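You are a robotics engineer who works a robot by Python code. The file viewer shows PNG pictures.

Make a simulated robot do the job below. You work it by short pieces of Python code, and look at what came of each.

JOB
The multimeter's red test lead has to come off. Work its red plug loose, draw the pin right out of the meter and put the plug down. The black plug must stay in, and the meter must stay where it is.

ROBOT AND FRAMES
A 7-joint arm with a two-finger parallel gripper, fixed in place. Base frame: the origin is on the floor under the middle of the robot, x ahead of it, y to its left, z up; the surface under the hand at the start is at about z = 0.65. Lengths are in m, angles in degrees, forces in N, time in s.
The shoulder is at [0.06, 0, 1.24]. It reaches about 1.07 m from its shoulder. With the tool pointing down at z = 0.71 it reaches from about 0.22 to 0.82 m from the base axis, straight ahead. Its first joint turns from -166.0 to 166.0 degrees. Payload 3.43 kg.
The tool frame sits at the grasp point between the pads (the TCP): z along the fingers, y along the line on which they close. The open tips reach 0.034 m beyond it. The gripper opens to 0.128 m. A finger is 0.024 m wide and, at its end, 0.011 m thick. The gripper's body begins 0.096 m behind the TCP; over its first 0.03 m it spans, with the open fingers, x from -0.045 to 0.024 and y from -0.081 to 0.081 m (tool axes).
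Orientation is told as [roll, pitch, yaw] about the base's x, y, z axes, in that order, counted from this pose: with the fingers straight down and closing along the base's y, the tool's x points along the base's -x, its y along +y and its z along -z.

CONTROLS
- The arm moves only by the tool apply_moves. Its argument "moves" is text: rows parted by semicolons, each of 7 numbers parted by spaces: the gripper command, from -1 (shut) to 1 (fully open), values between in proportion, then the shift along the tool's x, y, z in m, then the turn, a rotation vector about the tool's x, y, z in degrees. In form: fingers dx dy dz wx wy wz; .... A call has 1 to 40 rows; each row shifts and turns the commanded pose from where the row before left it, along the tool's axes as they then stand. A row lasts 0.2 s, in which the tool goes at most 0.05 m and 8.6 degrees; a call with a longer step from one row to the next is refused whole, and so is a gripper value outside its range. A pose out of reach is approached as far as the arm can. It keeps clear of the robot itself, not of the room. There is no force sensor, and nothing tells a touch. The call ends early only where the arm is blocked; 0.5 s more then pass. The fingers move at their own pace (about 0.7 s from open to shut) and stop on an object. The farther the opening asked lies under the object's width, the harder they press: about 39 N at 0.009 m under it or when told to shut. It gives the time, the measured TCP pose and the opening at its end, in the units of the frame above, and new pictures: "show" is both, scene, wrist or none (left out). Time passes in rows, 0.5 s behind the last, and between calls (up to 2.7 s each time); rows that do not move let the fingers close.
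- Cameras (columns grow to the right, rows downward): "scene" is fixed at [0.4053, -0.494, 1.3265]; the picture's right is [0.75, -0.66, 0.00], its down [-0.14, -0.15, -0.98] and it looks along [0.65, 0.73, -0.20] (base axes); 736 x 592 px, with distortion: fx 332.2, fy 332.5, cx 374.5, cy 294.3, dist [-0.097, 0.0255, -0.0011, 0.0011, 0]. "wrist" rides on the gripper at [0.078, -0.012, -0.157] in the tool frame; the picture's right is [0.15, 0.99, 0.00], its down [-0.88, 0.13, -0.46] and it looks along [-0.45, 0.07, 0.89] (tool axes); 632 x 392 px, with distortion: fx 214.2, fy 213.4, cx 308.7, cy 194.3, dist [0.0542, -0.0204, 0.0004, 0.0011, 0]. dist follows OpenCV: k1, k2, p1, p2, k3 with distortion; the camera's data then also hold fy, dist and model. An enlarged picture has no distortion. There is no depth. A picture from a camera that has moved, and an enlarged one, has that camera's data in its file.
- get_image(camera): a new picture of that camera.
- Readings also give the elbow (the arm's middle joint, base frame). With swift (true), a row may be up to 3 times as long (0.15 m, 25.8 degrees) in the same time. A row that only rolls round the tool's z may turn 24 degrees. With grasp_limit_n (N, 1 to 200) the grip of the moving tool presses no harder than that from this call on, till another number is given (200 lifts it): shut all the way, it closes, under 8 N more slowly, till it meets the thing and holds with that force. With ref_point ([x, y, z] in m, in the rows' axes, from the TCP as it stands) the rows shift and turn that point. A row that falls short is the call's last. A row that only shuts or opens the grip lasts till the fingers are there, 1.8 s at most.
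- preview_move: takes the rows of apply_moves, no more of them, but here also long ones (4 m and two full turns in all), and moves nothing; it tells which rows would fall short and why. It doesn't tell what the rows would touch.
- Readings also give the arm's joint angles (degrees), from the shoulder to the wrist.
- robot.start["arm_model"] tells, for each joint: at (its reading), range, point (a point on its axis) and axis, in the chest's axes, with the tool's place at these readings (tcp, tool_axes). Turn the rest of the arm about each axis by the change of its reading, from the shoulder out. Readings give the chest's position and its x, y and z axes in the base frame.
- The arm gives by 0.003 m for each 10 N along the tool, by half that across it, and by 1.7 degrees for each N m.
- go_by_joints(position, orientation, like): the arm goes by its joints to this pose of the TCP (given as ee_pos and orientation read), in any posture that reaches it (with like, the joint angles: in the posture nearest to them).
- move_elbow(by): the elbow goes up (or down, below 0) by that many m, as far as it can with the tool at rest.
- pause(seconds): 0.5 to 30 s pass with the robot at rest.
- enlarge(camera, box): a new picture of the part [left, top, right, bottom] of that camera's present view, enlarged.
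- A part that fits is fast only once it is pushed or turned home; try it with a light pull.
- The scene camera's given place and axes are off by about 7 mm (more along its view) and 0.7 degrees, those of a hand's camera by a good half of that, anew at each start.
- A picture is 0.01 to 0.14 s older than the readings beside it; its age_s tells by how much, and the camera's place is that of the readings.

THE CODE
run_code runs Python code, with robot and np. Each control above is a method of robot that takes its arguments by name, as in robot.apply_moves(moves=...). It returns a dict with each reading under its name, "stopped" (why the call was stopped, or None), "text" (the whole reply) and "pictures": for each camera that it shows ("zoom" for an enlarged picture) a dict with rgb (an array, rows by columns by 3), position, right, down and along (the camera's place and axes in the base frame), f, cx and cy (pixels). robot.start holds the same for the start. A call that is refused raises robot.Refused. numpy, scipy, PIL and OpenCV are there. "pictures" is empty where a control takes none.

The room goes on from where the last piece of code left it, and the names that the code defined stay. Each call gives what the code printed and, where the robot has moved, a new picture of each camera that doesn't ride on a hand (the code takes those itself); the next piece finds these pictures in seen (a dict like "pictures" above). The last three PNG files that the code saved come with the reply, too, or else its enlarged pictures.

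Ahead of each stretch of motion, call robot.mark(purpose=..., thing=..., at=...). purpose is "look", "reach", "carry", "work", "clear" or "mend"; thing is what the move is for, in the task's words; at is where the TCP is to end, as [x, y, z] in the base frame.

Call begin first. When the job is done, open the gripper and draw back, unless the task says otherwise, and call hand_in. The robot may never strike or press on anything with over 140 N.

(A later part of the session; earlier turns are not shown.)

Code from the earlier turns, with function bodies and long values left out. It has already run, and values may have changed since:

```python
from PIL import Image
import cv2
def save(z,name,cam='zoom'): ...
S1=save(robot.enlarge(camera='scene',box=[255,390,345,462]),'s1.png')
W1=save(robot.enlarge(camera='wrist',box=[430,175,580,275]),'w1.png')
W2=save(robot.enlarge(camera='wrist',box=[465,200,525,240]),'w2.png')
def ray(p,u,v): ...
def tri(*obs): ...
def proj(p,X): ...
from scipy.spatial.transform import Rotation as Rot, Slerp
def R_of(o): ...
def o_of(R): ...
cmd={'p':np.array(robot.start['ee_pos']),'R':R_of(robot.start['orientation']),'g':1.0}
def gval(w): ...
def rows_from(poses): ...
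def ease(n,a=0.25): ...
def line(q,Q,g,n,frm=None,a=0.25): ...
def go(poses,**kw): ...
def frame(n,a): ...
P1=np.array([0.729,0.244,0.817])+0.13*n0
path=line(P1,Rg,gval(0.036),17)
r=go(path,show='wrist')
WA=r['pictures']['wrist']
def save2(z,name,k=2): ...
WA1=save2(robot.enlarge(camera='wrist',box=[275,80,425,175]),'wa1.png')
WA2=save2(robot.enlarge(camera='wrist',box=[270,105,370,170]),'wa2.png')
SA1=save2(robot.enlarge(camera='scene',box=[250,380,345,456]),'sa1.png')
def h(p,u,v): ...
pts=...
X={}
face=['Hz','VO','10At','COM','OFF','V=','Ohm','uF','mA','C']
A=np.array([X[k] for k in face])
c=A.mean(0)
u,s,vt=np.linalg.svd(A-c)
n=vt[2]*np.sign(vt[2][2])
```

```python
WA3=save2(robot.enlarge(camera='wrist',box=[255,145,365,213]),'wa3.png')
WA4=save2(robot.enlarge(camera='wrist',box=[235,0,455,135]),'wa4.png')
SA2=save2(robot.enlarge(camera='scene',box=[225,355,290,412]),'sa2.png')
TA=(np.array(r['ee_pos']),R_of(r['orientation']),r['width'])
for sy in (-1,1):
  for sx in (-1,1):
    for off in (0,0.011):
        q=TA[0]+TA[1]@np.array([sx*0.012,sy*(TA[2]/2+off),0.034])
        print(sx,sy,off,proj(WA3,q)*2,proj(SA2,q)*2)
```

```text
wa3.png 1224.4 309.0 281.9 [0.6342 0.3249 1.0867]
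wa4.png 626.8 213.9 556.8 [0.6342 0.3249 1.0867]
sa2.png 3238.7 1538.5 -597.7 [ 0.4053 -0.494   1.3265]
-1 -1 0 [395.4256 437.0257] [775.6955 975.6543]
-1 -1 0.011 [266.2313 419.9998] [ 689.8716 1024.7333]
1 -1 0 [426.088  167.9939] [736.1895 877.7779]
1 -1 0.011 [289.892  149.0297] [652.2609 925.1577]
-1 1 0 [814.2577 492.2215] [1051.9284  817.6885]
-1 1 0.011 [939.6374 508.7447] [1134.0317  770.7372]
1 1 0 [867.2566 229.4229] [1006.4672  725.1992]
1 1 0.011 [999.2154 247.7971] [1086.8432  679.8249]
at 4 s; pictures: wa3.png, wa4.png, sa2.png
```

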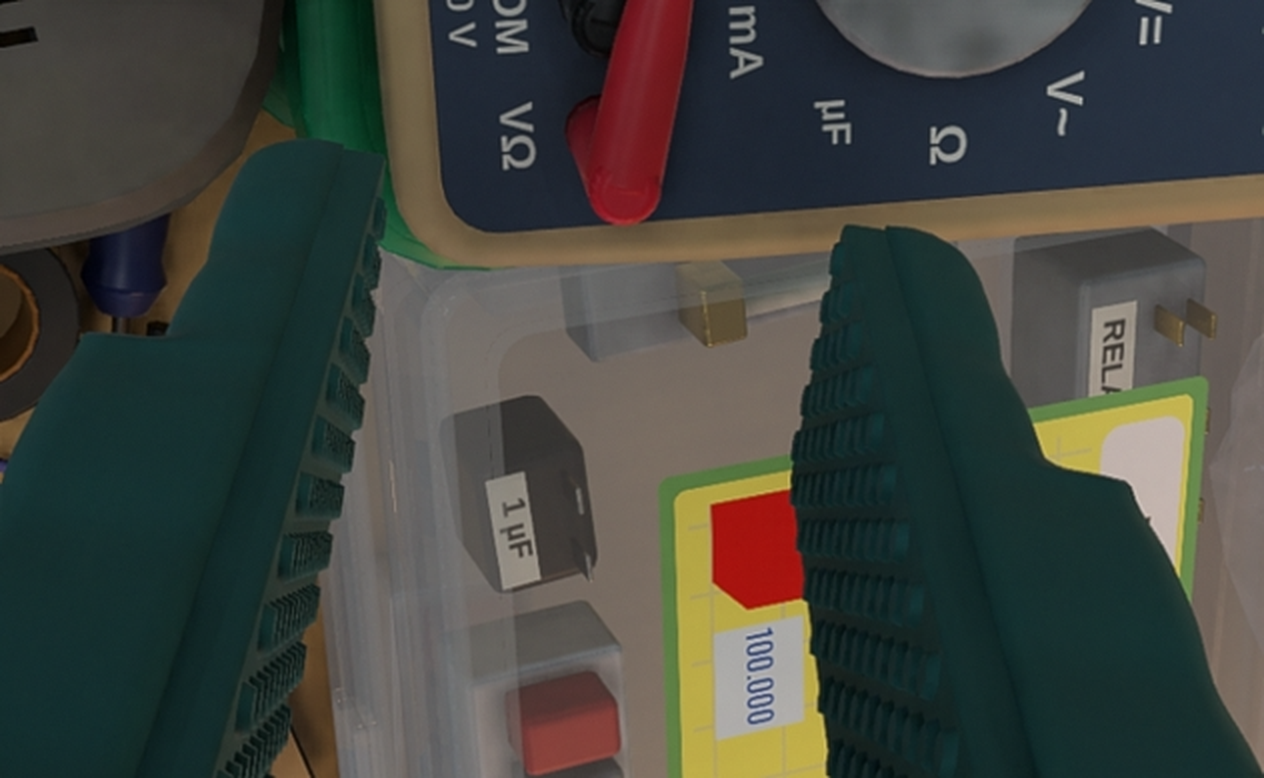

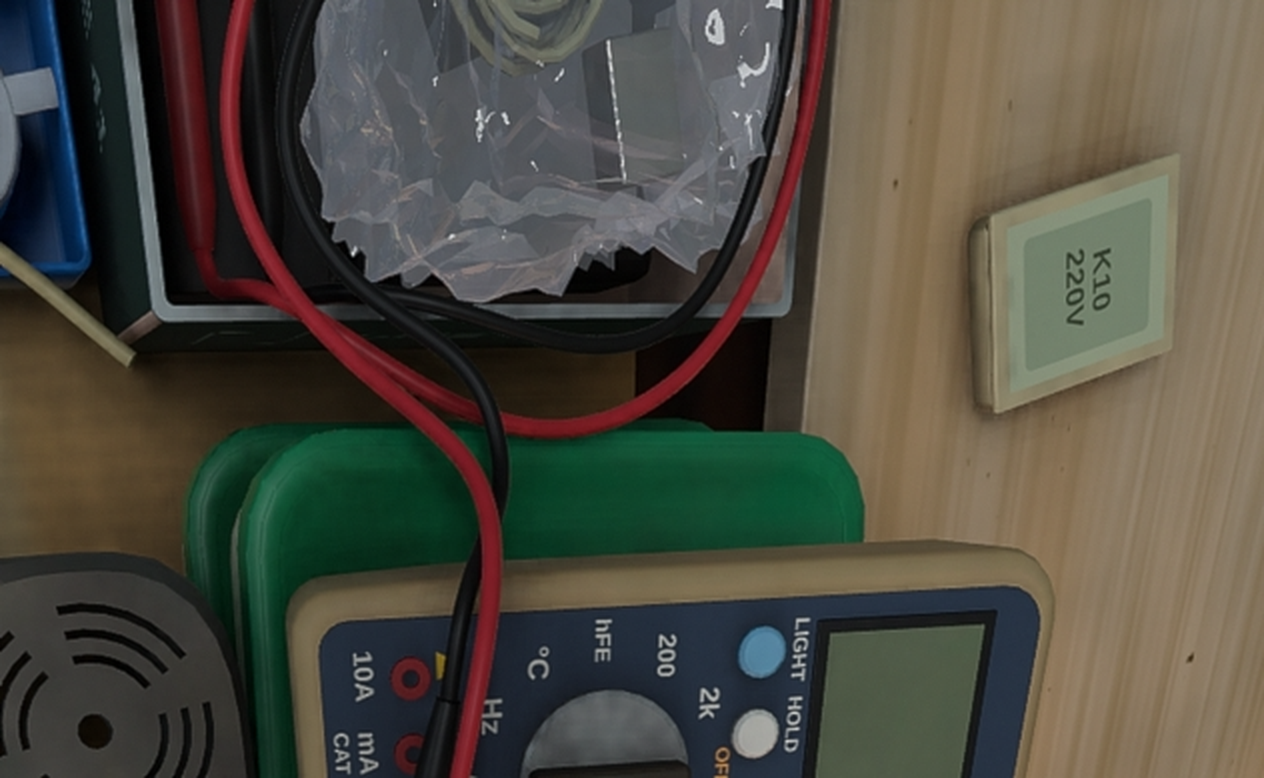

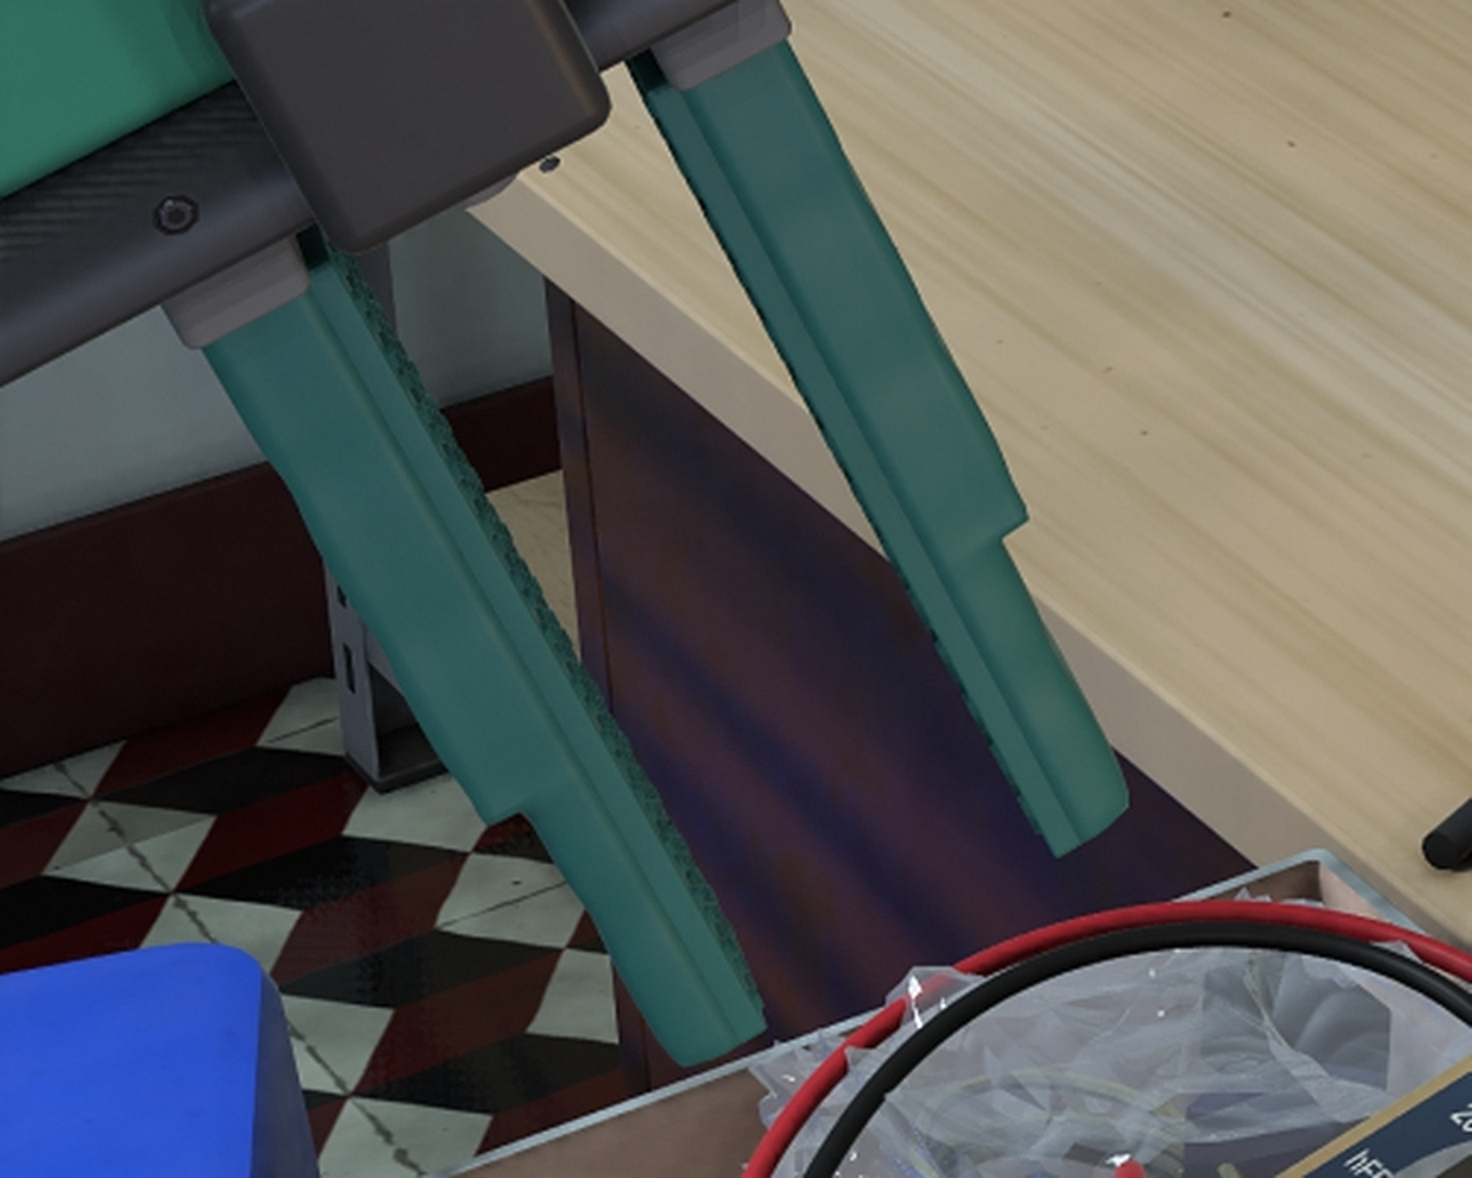

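```python
from scipy.optimize import least_squares
T0=(np.array(robot.start['ee_pos']),R_of(robot.start['orientation']),0.1279)
views={'0':T0,'A':TA}
def vid(p):
    if np.linalg.norm(p['position']-S1['position'])<1e-4: return 'S'
    return min(views,key=lambda k:np.linalg.norm(views[k][0]+views[k][1]@np.array([.078,-.012,-.157])-p['position']))
fing=[('A',1,-1,h(WA3,385,153)),('A',1,1,h(WA3,845,226)),('A',-1,-1,h(SA2,766,1028)),('A',-1,1,h(SA2,1058,857)),
      ('0',1,1,(S1,298,419)),('0',-1,1,(S1,400,373))]
def corr(p,c):
    v=vid(p);q=dict(p);M=np.c_[p['right'],p['down'],p['along']]
    if v=='S':
        q['position']=p['position']+c['s'][:3];M=Rot.from_rotvec(c['s'][3:]).as_matrix()@M
    else:
        R=views[v][1];e=c['v'].get(v,np.zeros(6));D=Rot.from_rotvec(e[3:]).as_matrix()
        pos=p['position']+R@c['w'][:3]
        q['position']=views[v][0]+e[:3]+D@(pos-views[v][0]);M=D@Rot.from_rotvec(R@c['w'][3:]).as_matrix()@M
    q['right'],q['down'],q['along']=M.T
    return q
def BA():
    keys=list(pts);vk=list(views)
    def unpack(x):
        c={'s':x[:6],'w':x[6:12],'f':x[12:15],'v':{k:x[15+6*i:21+6*i] for i,k in enumerate(vk)}}
        return c,dict(zip(keys,x[15+6*len(vk):].reshape(-1,3)))
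    def res(x):
        c,P=unpack(x);out=[c['s'][:3]/.006,c['s'][3:]/np.radians(.5),c['w'][:3]/.003,c['w'][3:]/np.radians(.35),c['f']/.0007]
        for k in vk: out+=[c['v'][k][:3]/.0007,c['v'][k][3:]/np.radians(.1)]
        cache={}
        def cp(p):
            if id(p) not in cache: cache[id(p)]=corr(p,c)
            return cache[id(p)]
        for k in keys:
            for p,u,v in pts[k]:
                sg=2.5 if k in('redtop','redend','blktop','blkend','dome') else 1.0
                out.append((proj(cp(p),P[k])-[u,v])/sg)
        for k,sx,sy,(p,u,v) in fing:
            t,R,w=views[k];e=c['v'][k]
            q=t+e[:3]+Rot.from_rotvec(e[3:]).as_matrix()@R@np.array([sx*(.012+c['f'][0]),sy*(w/2+.0005+c['f'][1]),.034+c['f'][2]])
            out.append((proj(cp(p),q)-[u,v])/1.5)
        return np.concatenate(out)
    x0=np.r_[np.zeros(15+6*len(vk)),np.array([tri(*pts[k])[0] for k in keys]).ravel()]
    s=least_squares(res,x0,x_scale=0.001,loss='soft_l1')
    c,P=unpack(s.x);print('rms',np.sqrt(np.mean(s.fun**2)),c);print(s.fun[-2*len(fing):])
    return c,P
C,X=BA()
A=np.array([X[k] for k in face+['lcd1','lcd2','lcd3','lcd4']]);c0=A.mean(0);u,s,vt=np.linalg.svd(A-c0);n=vt[2]*np.sign(vt[2][2]);print(n,s)
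for k in X: print(k,X[k],round((X[k]-c0)@n,4))
```

```text
rms 0.5011276808168225 {'s': array([0.0099, 0.0006, 0.0002, 0.0092, 0.0132, 0.002 ]), 'w': array([ 0.0012,  0.0032, -0.001 ,  0.004 , -0.0087, -0.0019]), 'f': array([-0.0005,  0.0004,  0.0001]), 'v': {'0': array([-0.0002,  0.    , -0.    , -0.0003, -0.0004, -0.0004]), 'A': array([ 0.0001, -0.    ,  0.    , -0.    ,  0.    ,  0.0004])}}
[ 0.1214  0.9179  0.5785 -1.4925 -0.0905  0.1953 -0.6446  0.0171  0.6094
  0.8154 -0.1264 -0.9955]
[-0.2263  0.0042  0.974 ] [0.1827 0.0864 0.0009]
10A [0.7293 0.2799 0.8108] 0.0013
redtop [0.7234 0.2305 0.8328] 0.024
redend [0.7313 0.2597 0.8332] 0.0226
blktop [0.7241 0.2471 0.822 ] 0.0134
blkend [0.7337 0.2762 0.8223] 0.0116
hold [0.8069 0.2612 0.8305] 0.0029
light [0.8073 0.2794 0.8306] 0.0029
Hz [0.7475 0.2698 0.8138] 0.0002
VO [0.7188 0.2305 0.8072] -0.0
10At [0.7195 0.2808 0.8073] 0.0002
COM [0.719  0.2472 0.8071] -0.0001
OFF [0.8012 0.2536 0.8259] -0.0003
V= [0.7972 0.2388 0.8249] -0.0004
Ohm [0.7714 0.2242 0.8195] 0.0001
uF [0.7573 0.2285 0.8161] -0.0
mA [0.7466 0.2399 0.8137] 0.0001
C [0.7586 0.2804 0.8159] -0.0003
mark [0.782  0.2539 0.8356] 0.0135
lcd1 [0.824  0.2821 0.8317] 0.0003
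lcd2 [0.8605 0.2813 0.8398] -0.0001
lcd3 [0.8596 0.2227 0.8399] -0.0
lcd4 [0.823  0.224  0.8318] 0.0004
dome [0.6627 0.27   0.7699] -0.0235
at 4 s; pictures: none, as the robot has not moved
```

```python
cmd['p'],cmd['R']=TA[0].copy(),TA[1].copy()
arm=X['redend']-X['redtop'];Rg=frame(n,arm);ax=Rg[:,0]
top=np.array([0.7234,0.2302,0.8328]);sock=top-0.024*n
PG=sock+(0.034+0.011)*n-0.003*ax
P2=PG+0.024*n
robot.mark(purpose='reach',thing='red plug',at=PG.tolist())
r=go(line(P2,Rg,gval(0.028),7,a=0.4),show='wrist')
TB=(np.array(r['ee_pos']),R_of(r['orientation']),r['width']);views['B']=TB
WB1=save2(robot.enlarge(camera='wrist',box=[255,115,365,183]),'wb1.png')
SB1=save2(robot.enlarge(camera='scene',box=[252,392,307,436]),'sb1.png')
for k in ['redtop','10A','blktop','VO']: print(k,proj(corr(WB1,C),X[k])*2,proj(corr(SB1,C),X[k])*2)
```

```text
t: 5.9
ee_pos: [0.7129, 0.2253, 0.8784]
orientation: [13.0, 3.2, -105.0]
width: 0.0284
joint angles: [-61.8, 85.5, 100.9, 87.8, -79.8, -67.0, 76.6]
elbow: [0.3012, 0.3613, 1.1947]
joints allow a turn about the tool's z of: [90.0, -340.0]
chest position: [0.0606, 0.0009, 1.2388]
chest axes: [[1.0, 0.0001, 0.0], [-0.0001, 1.0, -0.0001], [0.0, 0.0001, 1.0]]
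cmd [0.7125 0.2275 0.8765] [  12.7072    3.1374 -104.701 ]
wb1.png 1230.6 308.7 454.4 [0.6853 0.3044 1.0314]
sb1.png 4135.0 1582.0 -1232.7 [ 0.4053 -0.494   1.3265]
redtop [587.6772 577.6849] [774.1807 838.7298]
10A [529.6253 -54.8753] [633.7923 798.3428]
blktop [545.9738 360.2734] [715.9156 859.2743]
VO [484.1826 502.7344] [ 751.2507 1084.9018]
at 6 s; pictures: scene, wb1.png, sb1.png
```

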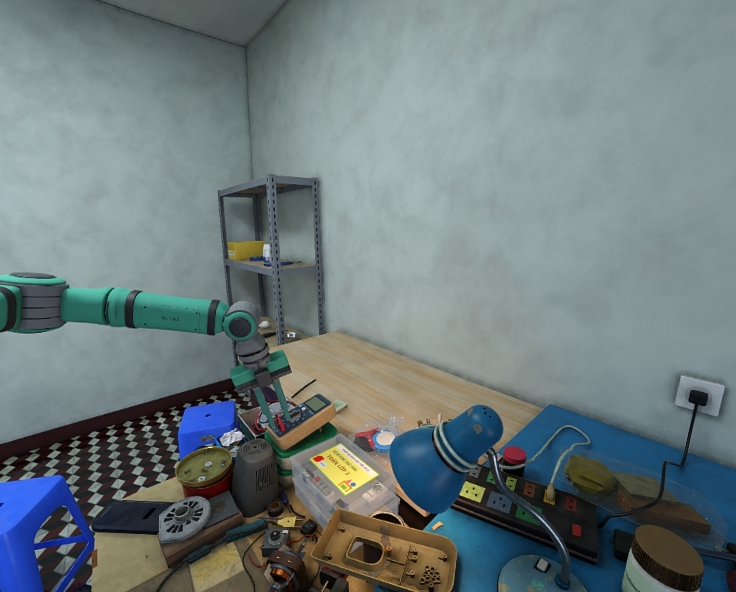

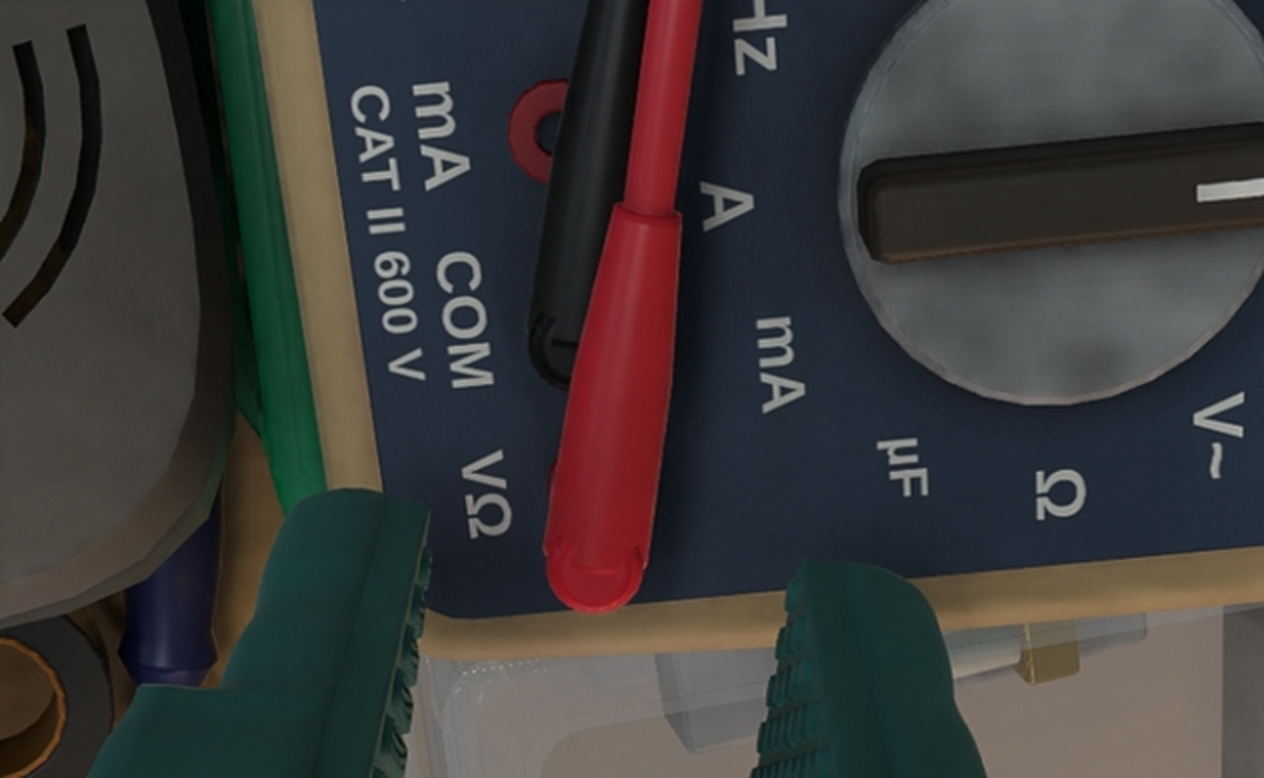

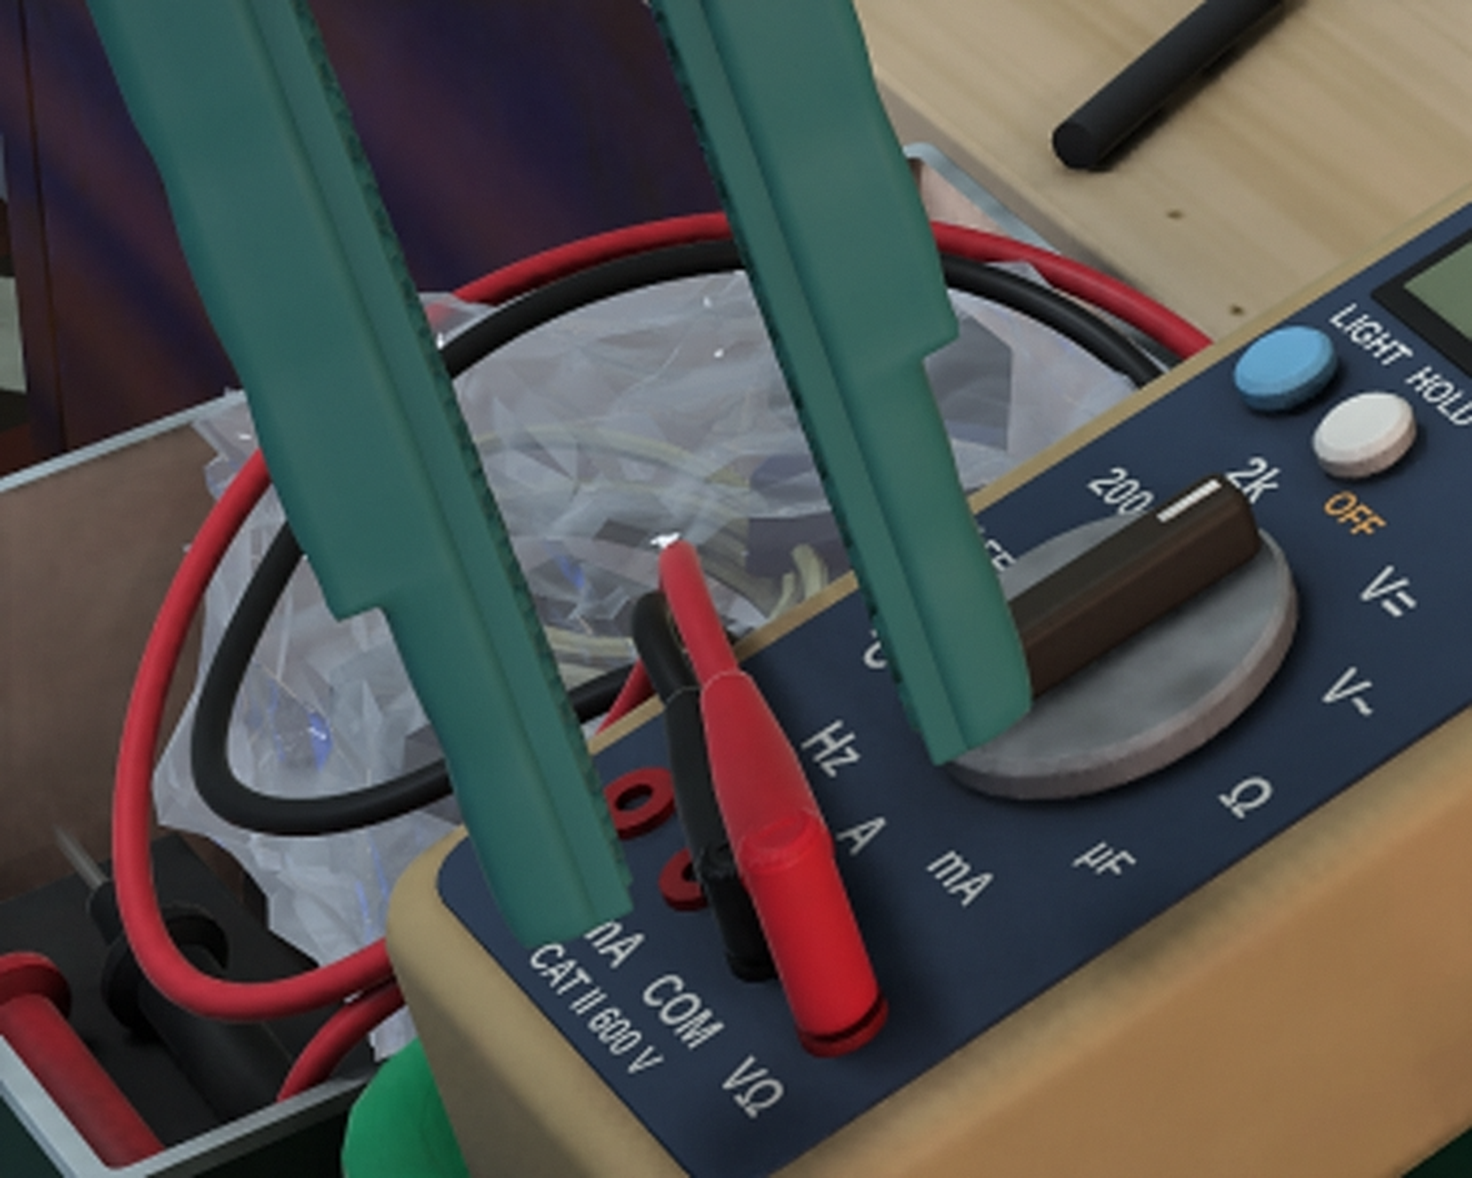

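```python
for k,uv in {'redtop':(595,566),'redend':(648,214),'blktop':(566,345),'VO':(487,494),'COM':(466,320),'Ohm':(1061,494),'uF':(903,467),'mA':(780,365)}.items(): pts[k].append(h(WB1,*uv))
fing+=[('B',1,-1,h(WB1,431,505)),('B',1,1,h(WB1,802,561)),('B',-1,-1,h(SB1,633,911)),('B',-1,1,h(SB1,934,765))]
C,X=BA()
A=np.array([X[k] for k in face+['lcd1','lcd2','lcd3','lcd4']]);c0=A.mean(0);u,s,vt=np.linalg.svd(A-c0);n=vt[2]*np.sign(vt[2][2]);print(n,s)
e=C['v']['B'];tB=TB[0]+e[:3];RB=Rot.from_rotvec(e[3:]).as_matrix()@TB[1]
for k in ['redtop','redend','blktop','blkend','10A','VO','COM','10At']: print(k,X[k],round((X[k]-c0)@n,4),RB.T@(X[k]-tB))
print('n in tool',RB.T@n)
WB2=save2(robot.enlarge(camera='wrist',box=[190,0,450,160]),'wb2.png')
```

```text
rms 0.8827642539941767 {'s': array([ 0.0093,  0.0013, -0.0011,  0.0104,  0.0123,  0.0007]), 'w': array([-0.0006,  0.0033, -0.0011,  0.0034, -0.0064, -0.0018]), 'f': array([-0.0005,  0.0004,  0.0001]), 'v': {'0': array([-0.0003, -0.    ,  0.    , -0.0003, -0.0004, -0.0001]), 'A': array([0.0005, 0.0003, 0.0001, 0.0003, 0.0001, 0.0004]), 'B': array([-0.0002, -0.0003, -0.0001, -0.0002, -0.0001,  0.0002])}}
[-0.4066 -4.487   0.5537 -6.8093 -0.445   0.3337 -0.9087  0.0948  0.5197
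  0.891  -0.0929 -0.9997  0.6491  4.8051 -0.1256  4.0081  0.1573 -0.3978
  0.2951  0.3154]
[-0.2259  0.0028  0.9742] [0.1825 0.0862 0.0009]
redtop [0.7236 0.2301 0.8335] 0.0238 [ 0.0053 -0.0011  0.046 ]
redend [0.7316 0.2591 0.834 ] 0.0225 [ 0.0354 -0.0012  0.0473]
blktop [0.7252 0.2468 0.8231] 0.0134 [ 0.0212 -0.0065  0.0564]
blkend [0.7339 0.2755 0.8232] 0.0116 [ 0.0511 -0.0058  0.0582]
10A [0.7296 0.2792 0.8117] 0.0013 [ 0.053  -0.0135  0.0684]
VO [0.7189 0.23   0.808 ] -0.0 [ 0.0026 -0.0113  0.0698]
COM [0.7193 0.2467 0.8079] -0.0001 [ 0.0188 -0.0154  0.0698]
10At [0.7197 0.2802 0.8083] 0.0002 [ 0.0512 -0.0237  0.0694]
n in tool [-0.0014  0.0064 -1.    ]
wb2.png 529.9 289.6 470.9 [0.6853 0.3044 1.0314]
at 6 s; pictures: wb2.png
```

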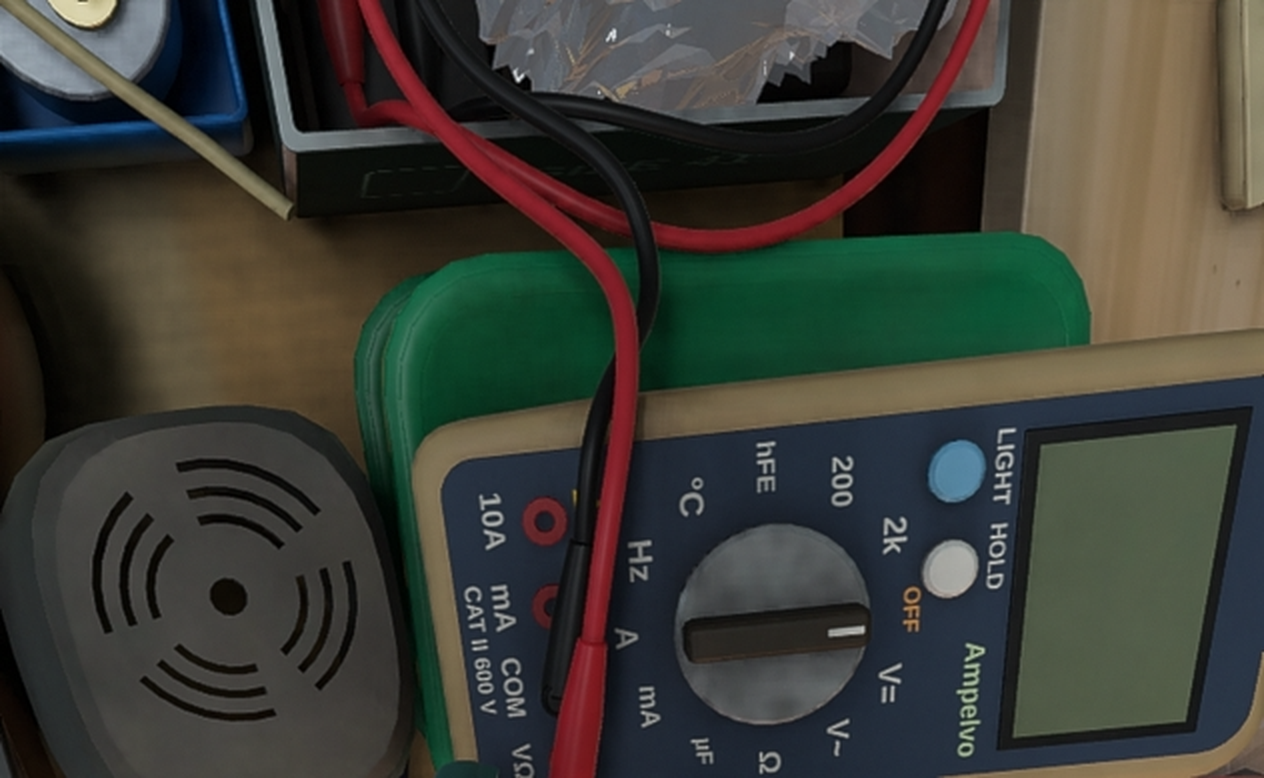

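```python
for k,p in (('0',W1),('A',WA),('A',WA3),('B',r['pictures']['wrist']),('B',WB1)):
    t,R,_=views[k];print(k,R.T@(p['position']-t),R.T@p['along'],R.T@p['right'])
q=robot.get_image(camera='wrist');print(q['text'])
```

```text
0 [ 0.0804 -0.0114 -0.1561] [-0.4519  0.0682  0.8895] [ 0.1468  0.9892 -0.0013]
A [ 0.0753 -0.0118 -0.1563] [-0.4515  0.0665  0.8898] [ 0.1441  0.9895 -0.0009]
A [ 0.0753 -0.0118 -0.1563] [-0.4515  0.0665  0.8898] [ 0.1441  0.9895 -0.0009]
B [ 0.0777 -0.0124 -0.1557] [-0.4518  0.0672  0.8896] [ 0.1474  0.9891 -0.    ]
B [ 0.0777 -0.0124 -0.1557] [-0.4518  0.0672  0.8896] [ 0.1474  0.9891 -0.    ]
taken
at 6 s; pictures: none, as the robot has not moved
```

```python
Mn=np.mean([views[k][1].T@np.c_[p['right'],p['down'],p['along']] for k,p in (('0',W1),('A',WA3),('B',WB1))],0)
Mn=Rot.from_matrix(Mn).as_matrix();mn=np.array([.078,-.012,-.157])
def corr(p,c):
    v=vid(p);q=dict(p);M=np.c_[p['right'],p['down'],p['along']]
    if v=='S':
        q['position']=p['position']+c['s'][:3];M=Rot.from_rotvec(c['s'][3:]).as_matrix()@M
    else:
        e=c['v'].get(v,np.zeros(6))*1.0;R=Rot.from_rotvec(e[3:]).as_matrix()@views[v][1]
        q['position']=views[v][0]+e[:3]+R@(mn+c['w'][:3]);M=R@Rot.from_rotvec(c['w'][3:]).as_matrix()@Mn
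    q['right'],q['down'],q['along']=M.T
    return q
import inspect
def BA():
    keys=list(pts);vk=list(views)
    def unpack(x):
        c={'s':x[:6],'w':x[6:12],'f':x[12:15],'v':{k:x[15+6*i:21+6*i] for i,k in enumerate(vk)}}
        return c,dict(zip(keys,x[15+6*len(vk):].reshape(-1,3)))
    def res(x):
        c,P=unpack(x);out=[c['s'][:3]/.006,c['s'][3:]/np.radians(.5),c['w'][:3]/.003,c['w'][3:]/np.radians(.35),c['f']/.0007]
        for k in vk: out+=[c['v'][k][:3]/.0012,c['v'][k][3:]/np.radians(.15)]
        cache={}
        def cp(p):
            if id(p) not in cache: cache[id(p)]=corr(p,c)
            return cache[id(p)]
        for k in keys:
            for p,u,v in pts[k]:
                sg=2.5 if k in('redtop','redend','blktop','blkend','dome') else 1.0
                out.append((proj(cp(p),P[k])-[u,v])/sg)
        for k,sx,sy,(p,u,v) in fing:
            t,R,w=views[k];e=c['v'][k]
            q=t+e[:3]+Rot.from_rotvec(e[3:]).as_matrix()@R@np.array([sx*(.012+c['f'][0]),sy*(w/2+.0005+c['f'][1]),.034+c['f'][2]])
            out.append((proj(cp(p),q)-[u,v])/1.5)
        return np.concatenate(out)
    x0=np.r_[np.zeros(15+6*len(vk)),np.array([tri(*pts[k])[0] for k in keys]).ravel()]
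    s=least_squares(res,x0,x_scale=0.001,loss='soft_l1')
    c,P=unpack(s.x);print('rms',np.sqrt(np.mean(s.fun**2)),c);print(s.fun[-2*len(fing):])
    return c,P
C,X=BA()
A=np.array([X[k] for k in face+['lcd1','lcd2','lcd3','lcd4']]);c0=A.mean(0);u,s,vt=np.linalg.svd(A-c0);n=vt[2]*np.sign(vt[2][2]);print(n,s)
e=C['v']['B'];tB=TB[0]+e[:3];RB=Rot.from_rotvec(e[3:]).as_matrix()@TB[1]
for k in ['redtop','redend','blktop','blkend','10A','VO','COM','10At']: print(k,X[k],round((X[k]-c0)@n,4),RB.T@(X[k]-tB))
print('n in tool',RB.T@n, 'socket',RB.T@(X['10A']+X['VO']-X['10At']-tB))
```

```text
rms 0.47297040777983534 {'s': array([ 0.0078,  0.0018, -0.0006,  0.0089,  0.01  ,  0.0002]), 'w': array([-0.0023,  0.0024, -0.    ,  0.0016, -0.005 , -0.0083]), 'f': array([-0.0004,  0.0005,  0.    ]), 'v': {'0': array([-0.0008, -0.    ,  0.0002, -0.0006, -0.0001,  0.0009]), 'A': array([ 0.0002, -0.0007,  0.0006,  0.0002, -0.0003, -0.0015]), 'B': array([ 0.0003,  0.0007, -0.0009,  0.    , -0.0002,  0.001 ])}}
[-0.0579  0.7037  0.7994 -0.4914 -0.1011  0.1635 -0.2432  0.052   0.2284
  1.0137 -0.0829 -0.9261  0.0565  0.087  -0.3439 -0.082  -0.0625 -0.4666
  0.0941  0.4275]
[-0.224   0.004   0.9746] [0.183  0.0863 0.0009]
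redtop [0.7241 0.2302 0.8332] 0.0237 [ 0.0044 -0.0008  0.0455]
redend [0.7318 0.2593 0.8337] 0.0226 [ 0.0345 -0.0011  0.0467]
blktop [0.7255 0.2469 0.8228] 0.0134 [ 0.0203 -0.0062  0.0559]
blkend [0.7341 0.2757 0.8229] 0.0116 [ 0.0503 -0.0057  0.0577]
10A [0.7297 0.2794 0.8114] 0.0014 [ 0.0521 -0.0134  0.0678]
VO [0.7194 0.2301 0.8077] -0.0001 [ 0.0017 -0.011   0.0693]
COM [0.7196 0.2468 0.8077] -0.0001 [ 0.0178 -0.0151  0.0693]
10At [0.7199 0.2803 0.808 ] 0.0003 [ 0.0502 -0.0236  0.0689]
n in tool [ 0.0007  0.008  -1.    ] socket [ 0.0035 -0.0007  0.0683]
at 6 s; pictures: none, as the robot has not moved
```

```python
cmd['p'],cmd['R']=tB.copy(),RB.copy()
PG=tB+RB@np.array([0.001,-0.0008,0.024]);RG=RB.copy()
robot.mark(purpose='reach',thing='red plug',at=PG.tolist())
path=line(PG,RG,gval(0.020),4,a=0.5)+[(PG,RG,-1.0)]
r=go(path,grasp_limit_n=30)
WC1=save2(robot.enlarge(camera='wrist',box=[255,115,365,183]),'wc1.png')
SC1=save2(robot.enlarge(camera='scene',box=[252,392,307,436]),'sc1.png')
SCref=robot.enlarge(camera='scene',box=[250,380,345,456])['pictures']['zoom']
```

```text
t: 8.1
ee_pos: [0.7181, 0.2271, 0.8544]
orientation: [13.1, 3.2, -105.1]
width: 0.0076
joint angles: [-61.0, 83.5, 101.6, 85.6, -78.4, -65.8, 77.7]
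elbow: [0.303, 0.3573, 1.1845]
joints allow a turn about the tool's z of: [90.0, -340.0]
chest position: [0.0605, 0.0009, 1.2388]
chest axes: [[1.0, 0.0001, 0.0001], [-0.0001, 1.0, -0.0001], [-0.0001, 0.0001, 1.0]]
cmd [0.7182 0.227  0.854 ] [  13.0132    3.2049 -104.9417]
wc1.png 1230.6 308.7 454.4 [0.6916 0.3055 1.0073]
sc1.png 4135.0 1582.0 -1232.7 [ 0.4053 -0.494   1.3265]
at 8 s; pictures: scene, wc1.png, sc1.png
```

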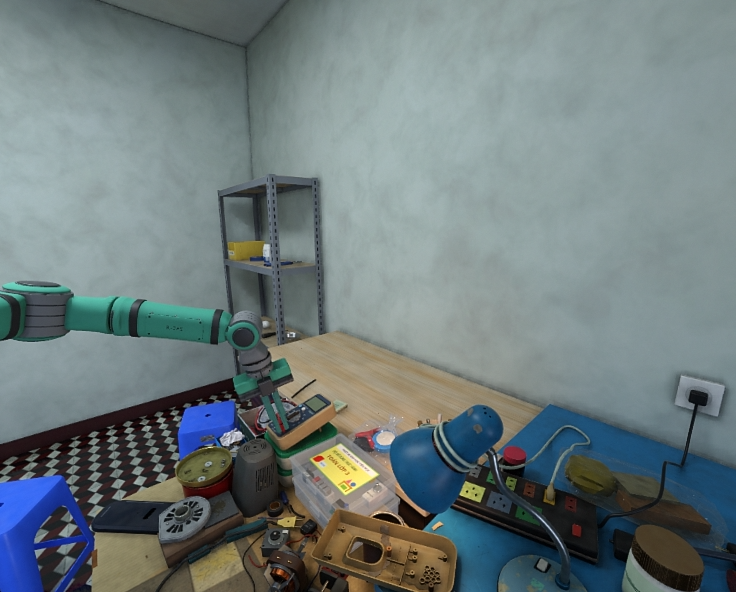

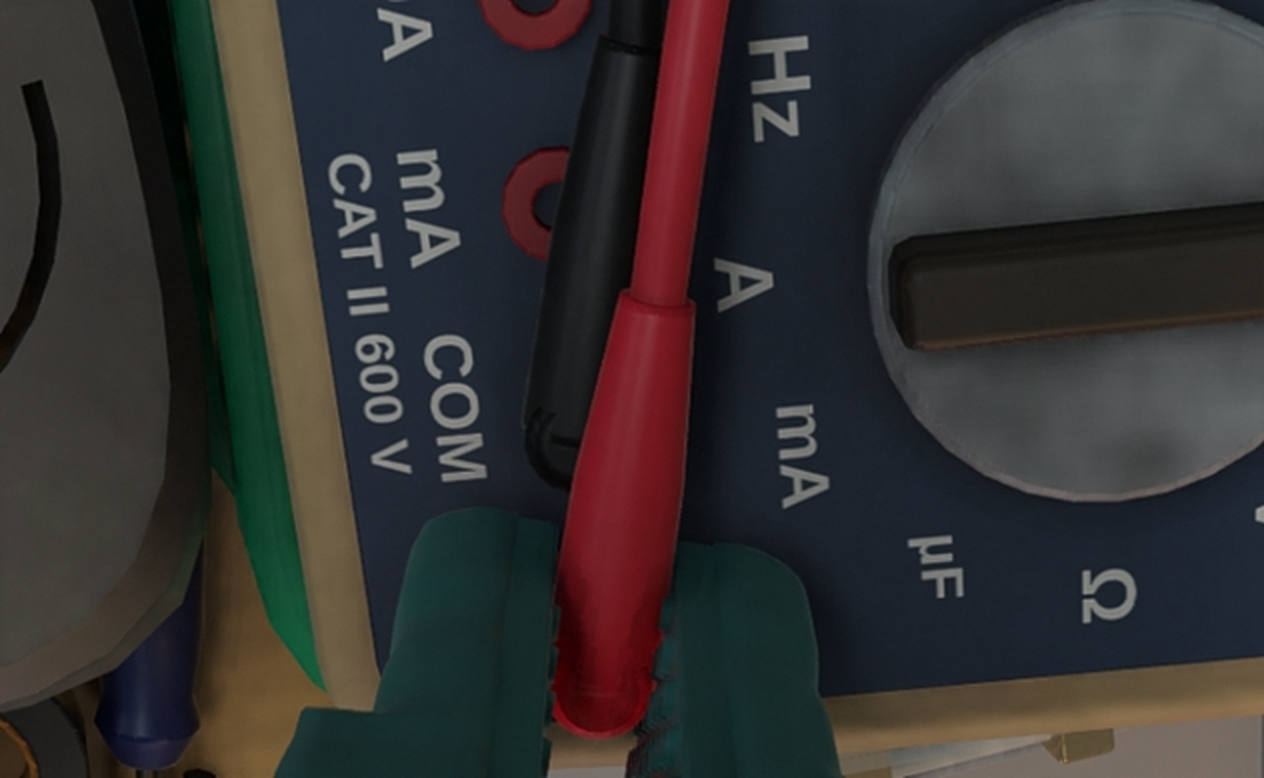

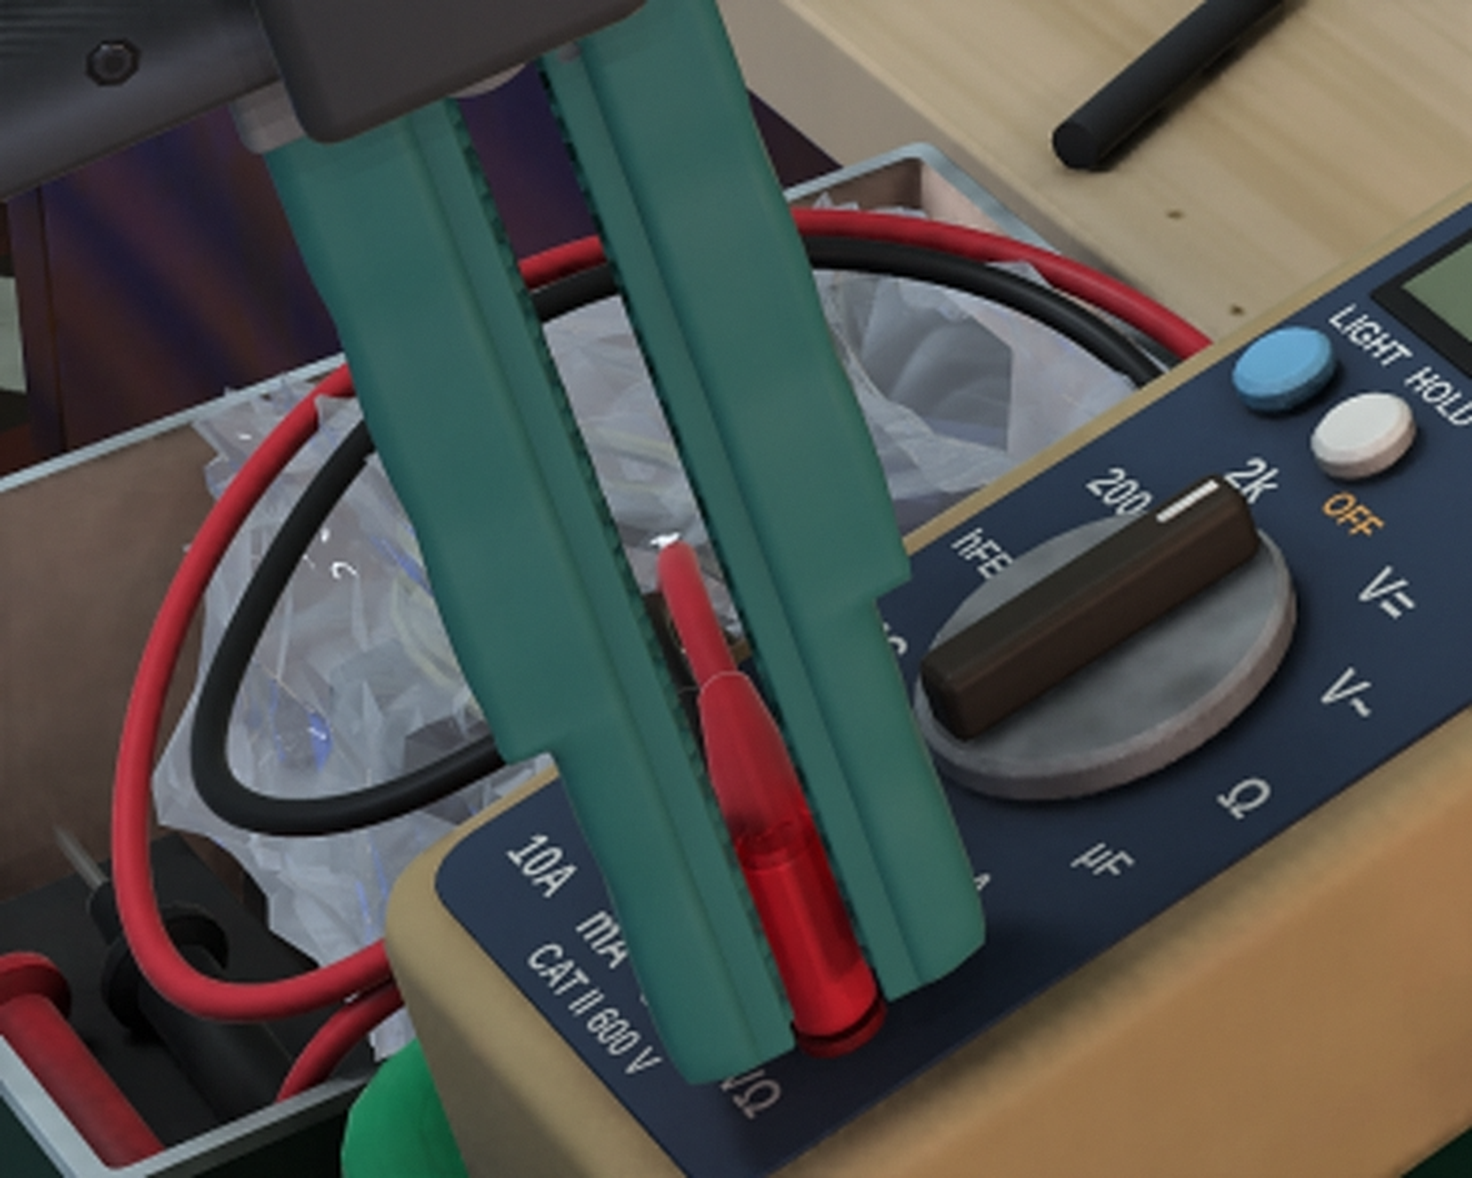

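```python
piv=PG+RG@np.array([0.003,0,0]);nG=-RG[:,2]
def tw(a,l):
    Q=RG@Rot.from_euler('z',a,degrees=True).as_matrix()
    return (piv+nG*l-Q@np.array([0.003,0,0]),Q,-1.0)
def wig(l0,l1,cyc,amp=16,per=8):
    N=cyc*per
    return [tw(amp*np.sin(2*np.pi*(i+1)/per),l0+(l1-l0)*(i+1)/N) for i in range(N)]
def track(tag):
    p=robot.enlarge(camera='scene',box=[250,380,345,456])['pictures']['zoom']
    a=cv2.cvtColor(SCref['rgb'],cv2.COLOR_RGB2GRAY);b=cv2.cvtColor(p['rgb'],cv2.COLOR_RGB2GRAY)
    for k,(u,v) in {'10A':(183,343),'corner':(232,436),'Ohm':(385,322),'Ampelvo':(475,243),'lcd':(595,182),'foot':(543,378)}.items():
        t=a[v-13:v+14,u-13:u+14];m=cv2.matchTemplate(b[v-53:v+54,u-53:u+54],t,cv2.TM_CCOEFF_NORMED)
        _,s,_,(x,y)=cv2.minMaxLoc(m);print(k,'mm',round((x-40)*0.37,1),round((y-40)*0.37,1),round(s,2),end=' | ')
    print()
    save2(robot.enlarge(camera='wrist',box=[235,95,385,190]),'w'+tag+'.png')
    return save2(robot.enlarge(camera='scene',box=[255,402,305,446]),'s'+tag+'.png')
robot.mark(purpose='work',thing='red plug',at=tw(0,0.003)[0].tolist())
r=go(wig(0,0.003,2))
SD=track('d')
```

```text
t: 11.8
ee_pos: [0.7166, 0.2271, 0.8582]
orientation: [13.0, 2.9, -104.9]
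width: 0.0075
joint angles: [-61.0, 84.0, 101.6, 86.0, -78.9, -65.9, 77.3]
elbow: [0.3056, 0.359, 1.1855]
joints allow a turn about the tool's z of: [90.0, -340.0]
chest position: [0.0606, 0.0009, 1.2388]
chest axes: [[1.0, -0.0003, 0.0], [0.0003, 1.0, 0.0], [0.0, 0.0, 1.0]]
cmd [0.7175 0.227  0.8569] [  13.0132    3.2049 -104.9417]
10A mm 0.0 0.0 0.98 | corner mm 0.0 0.0 1.0 | Ohm mm 0.0 0.0 0.99 | Ampelvo mm 0.0 0.0 0.99 | lcd mm 0.0 0.0 0.99 | foot mm 0.0 0.0 1.0 | 
wd.png 884.1 310.9 407.2 [0.6901 0.3046 1.0114]
sd.png 4103.6 1568.9 -1350.6 [ 0.4053 -0.494   1.3265]
at 12 s; pictures: scene, wd.png, sd.png
```

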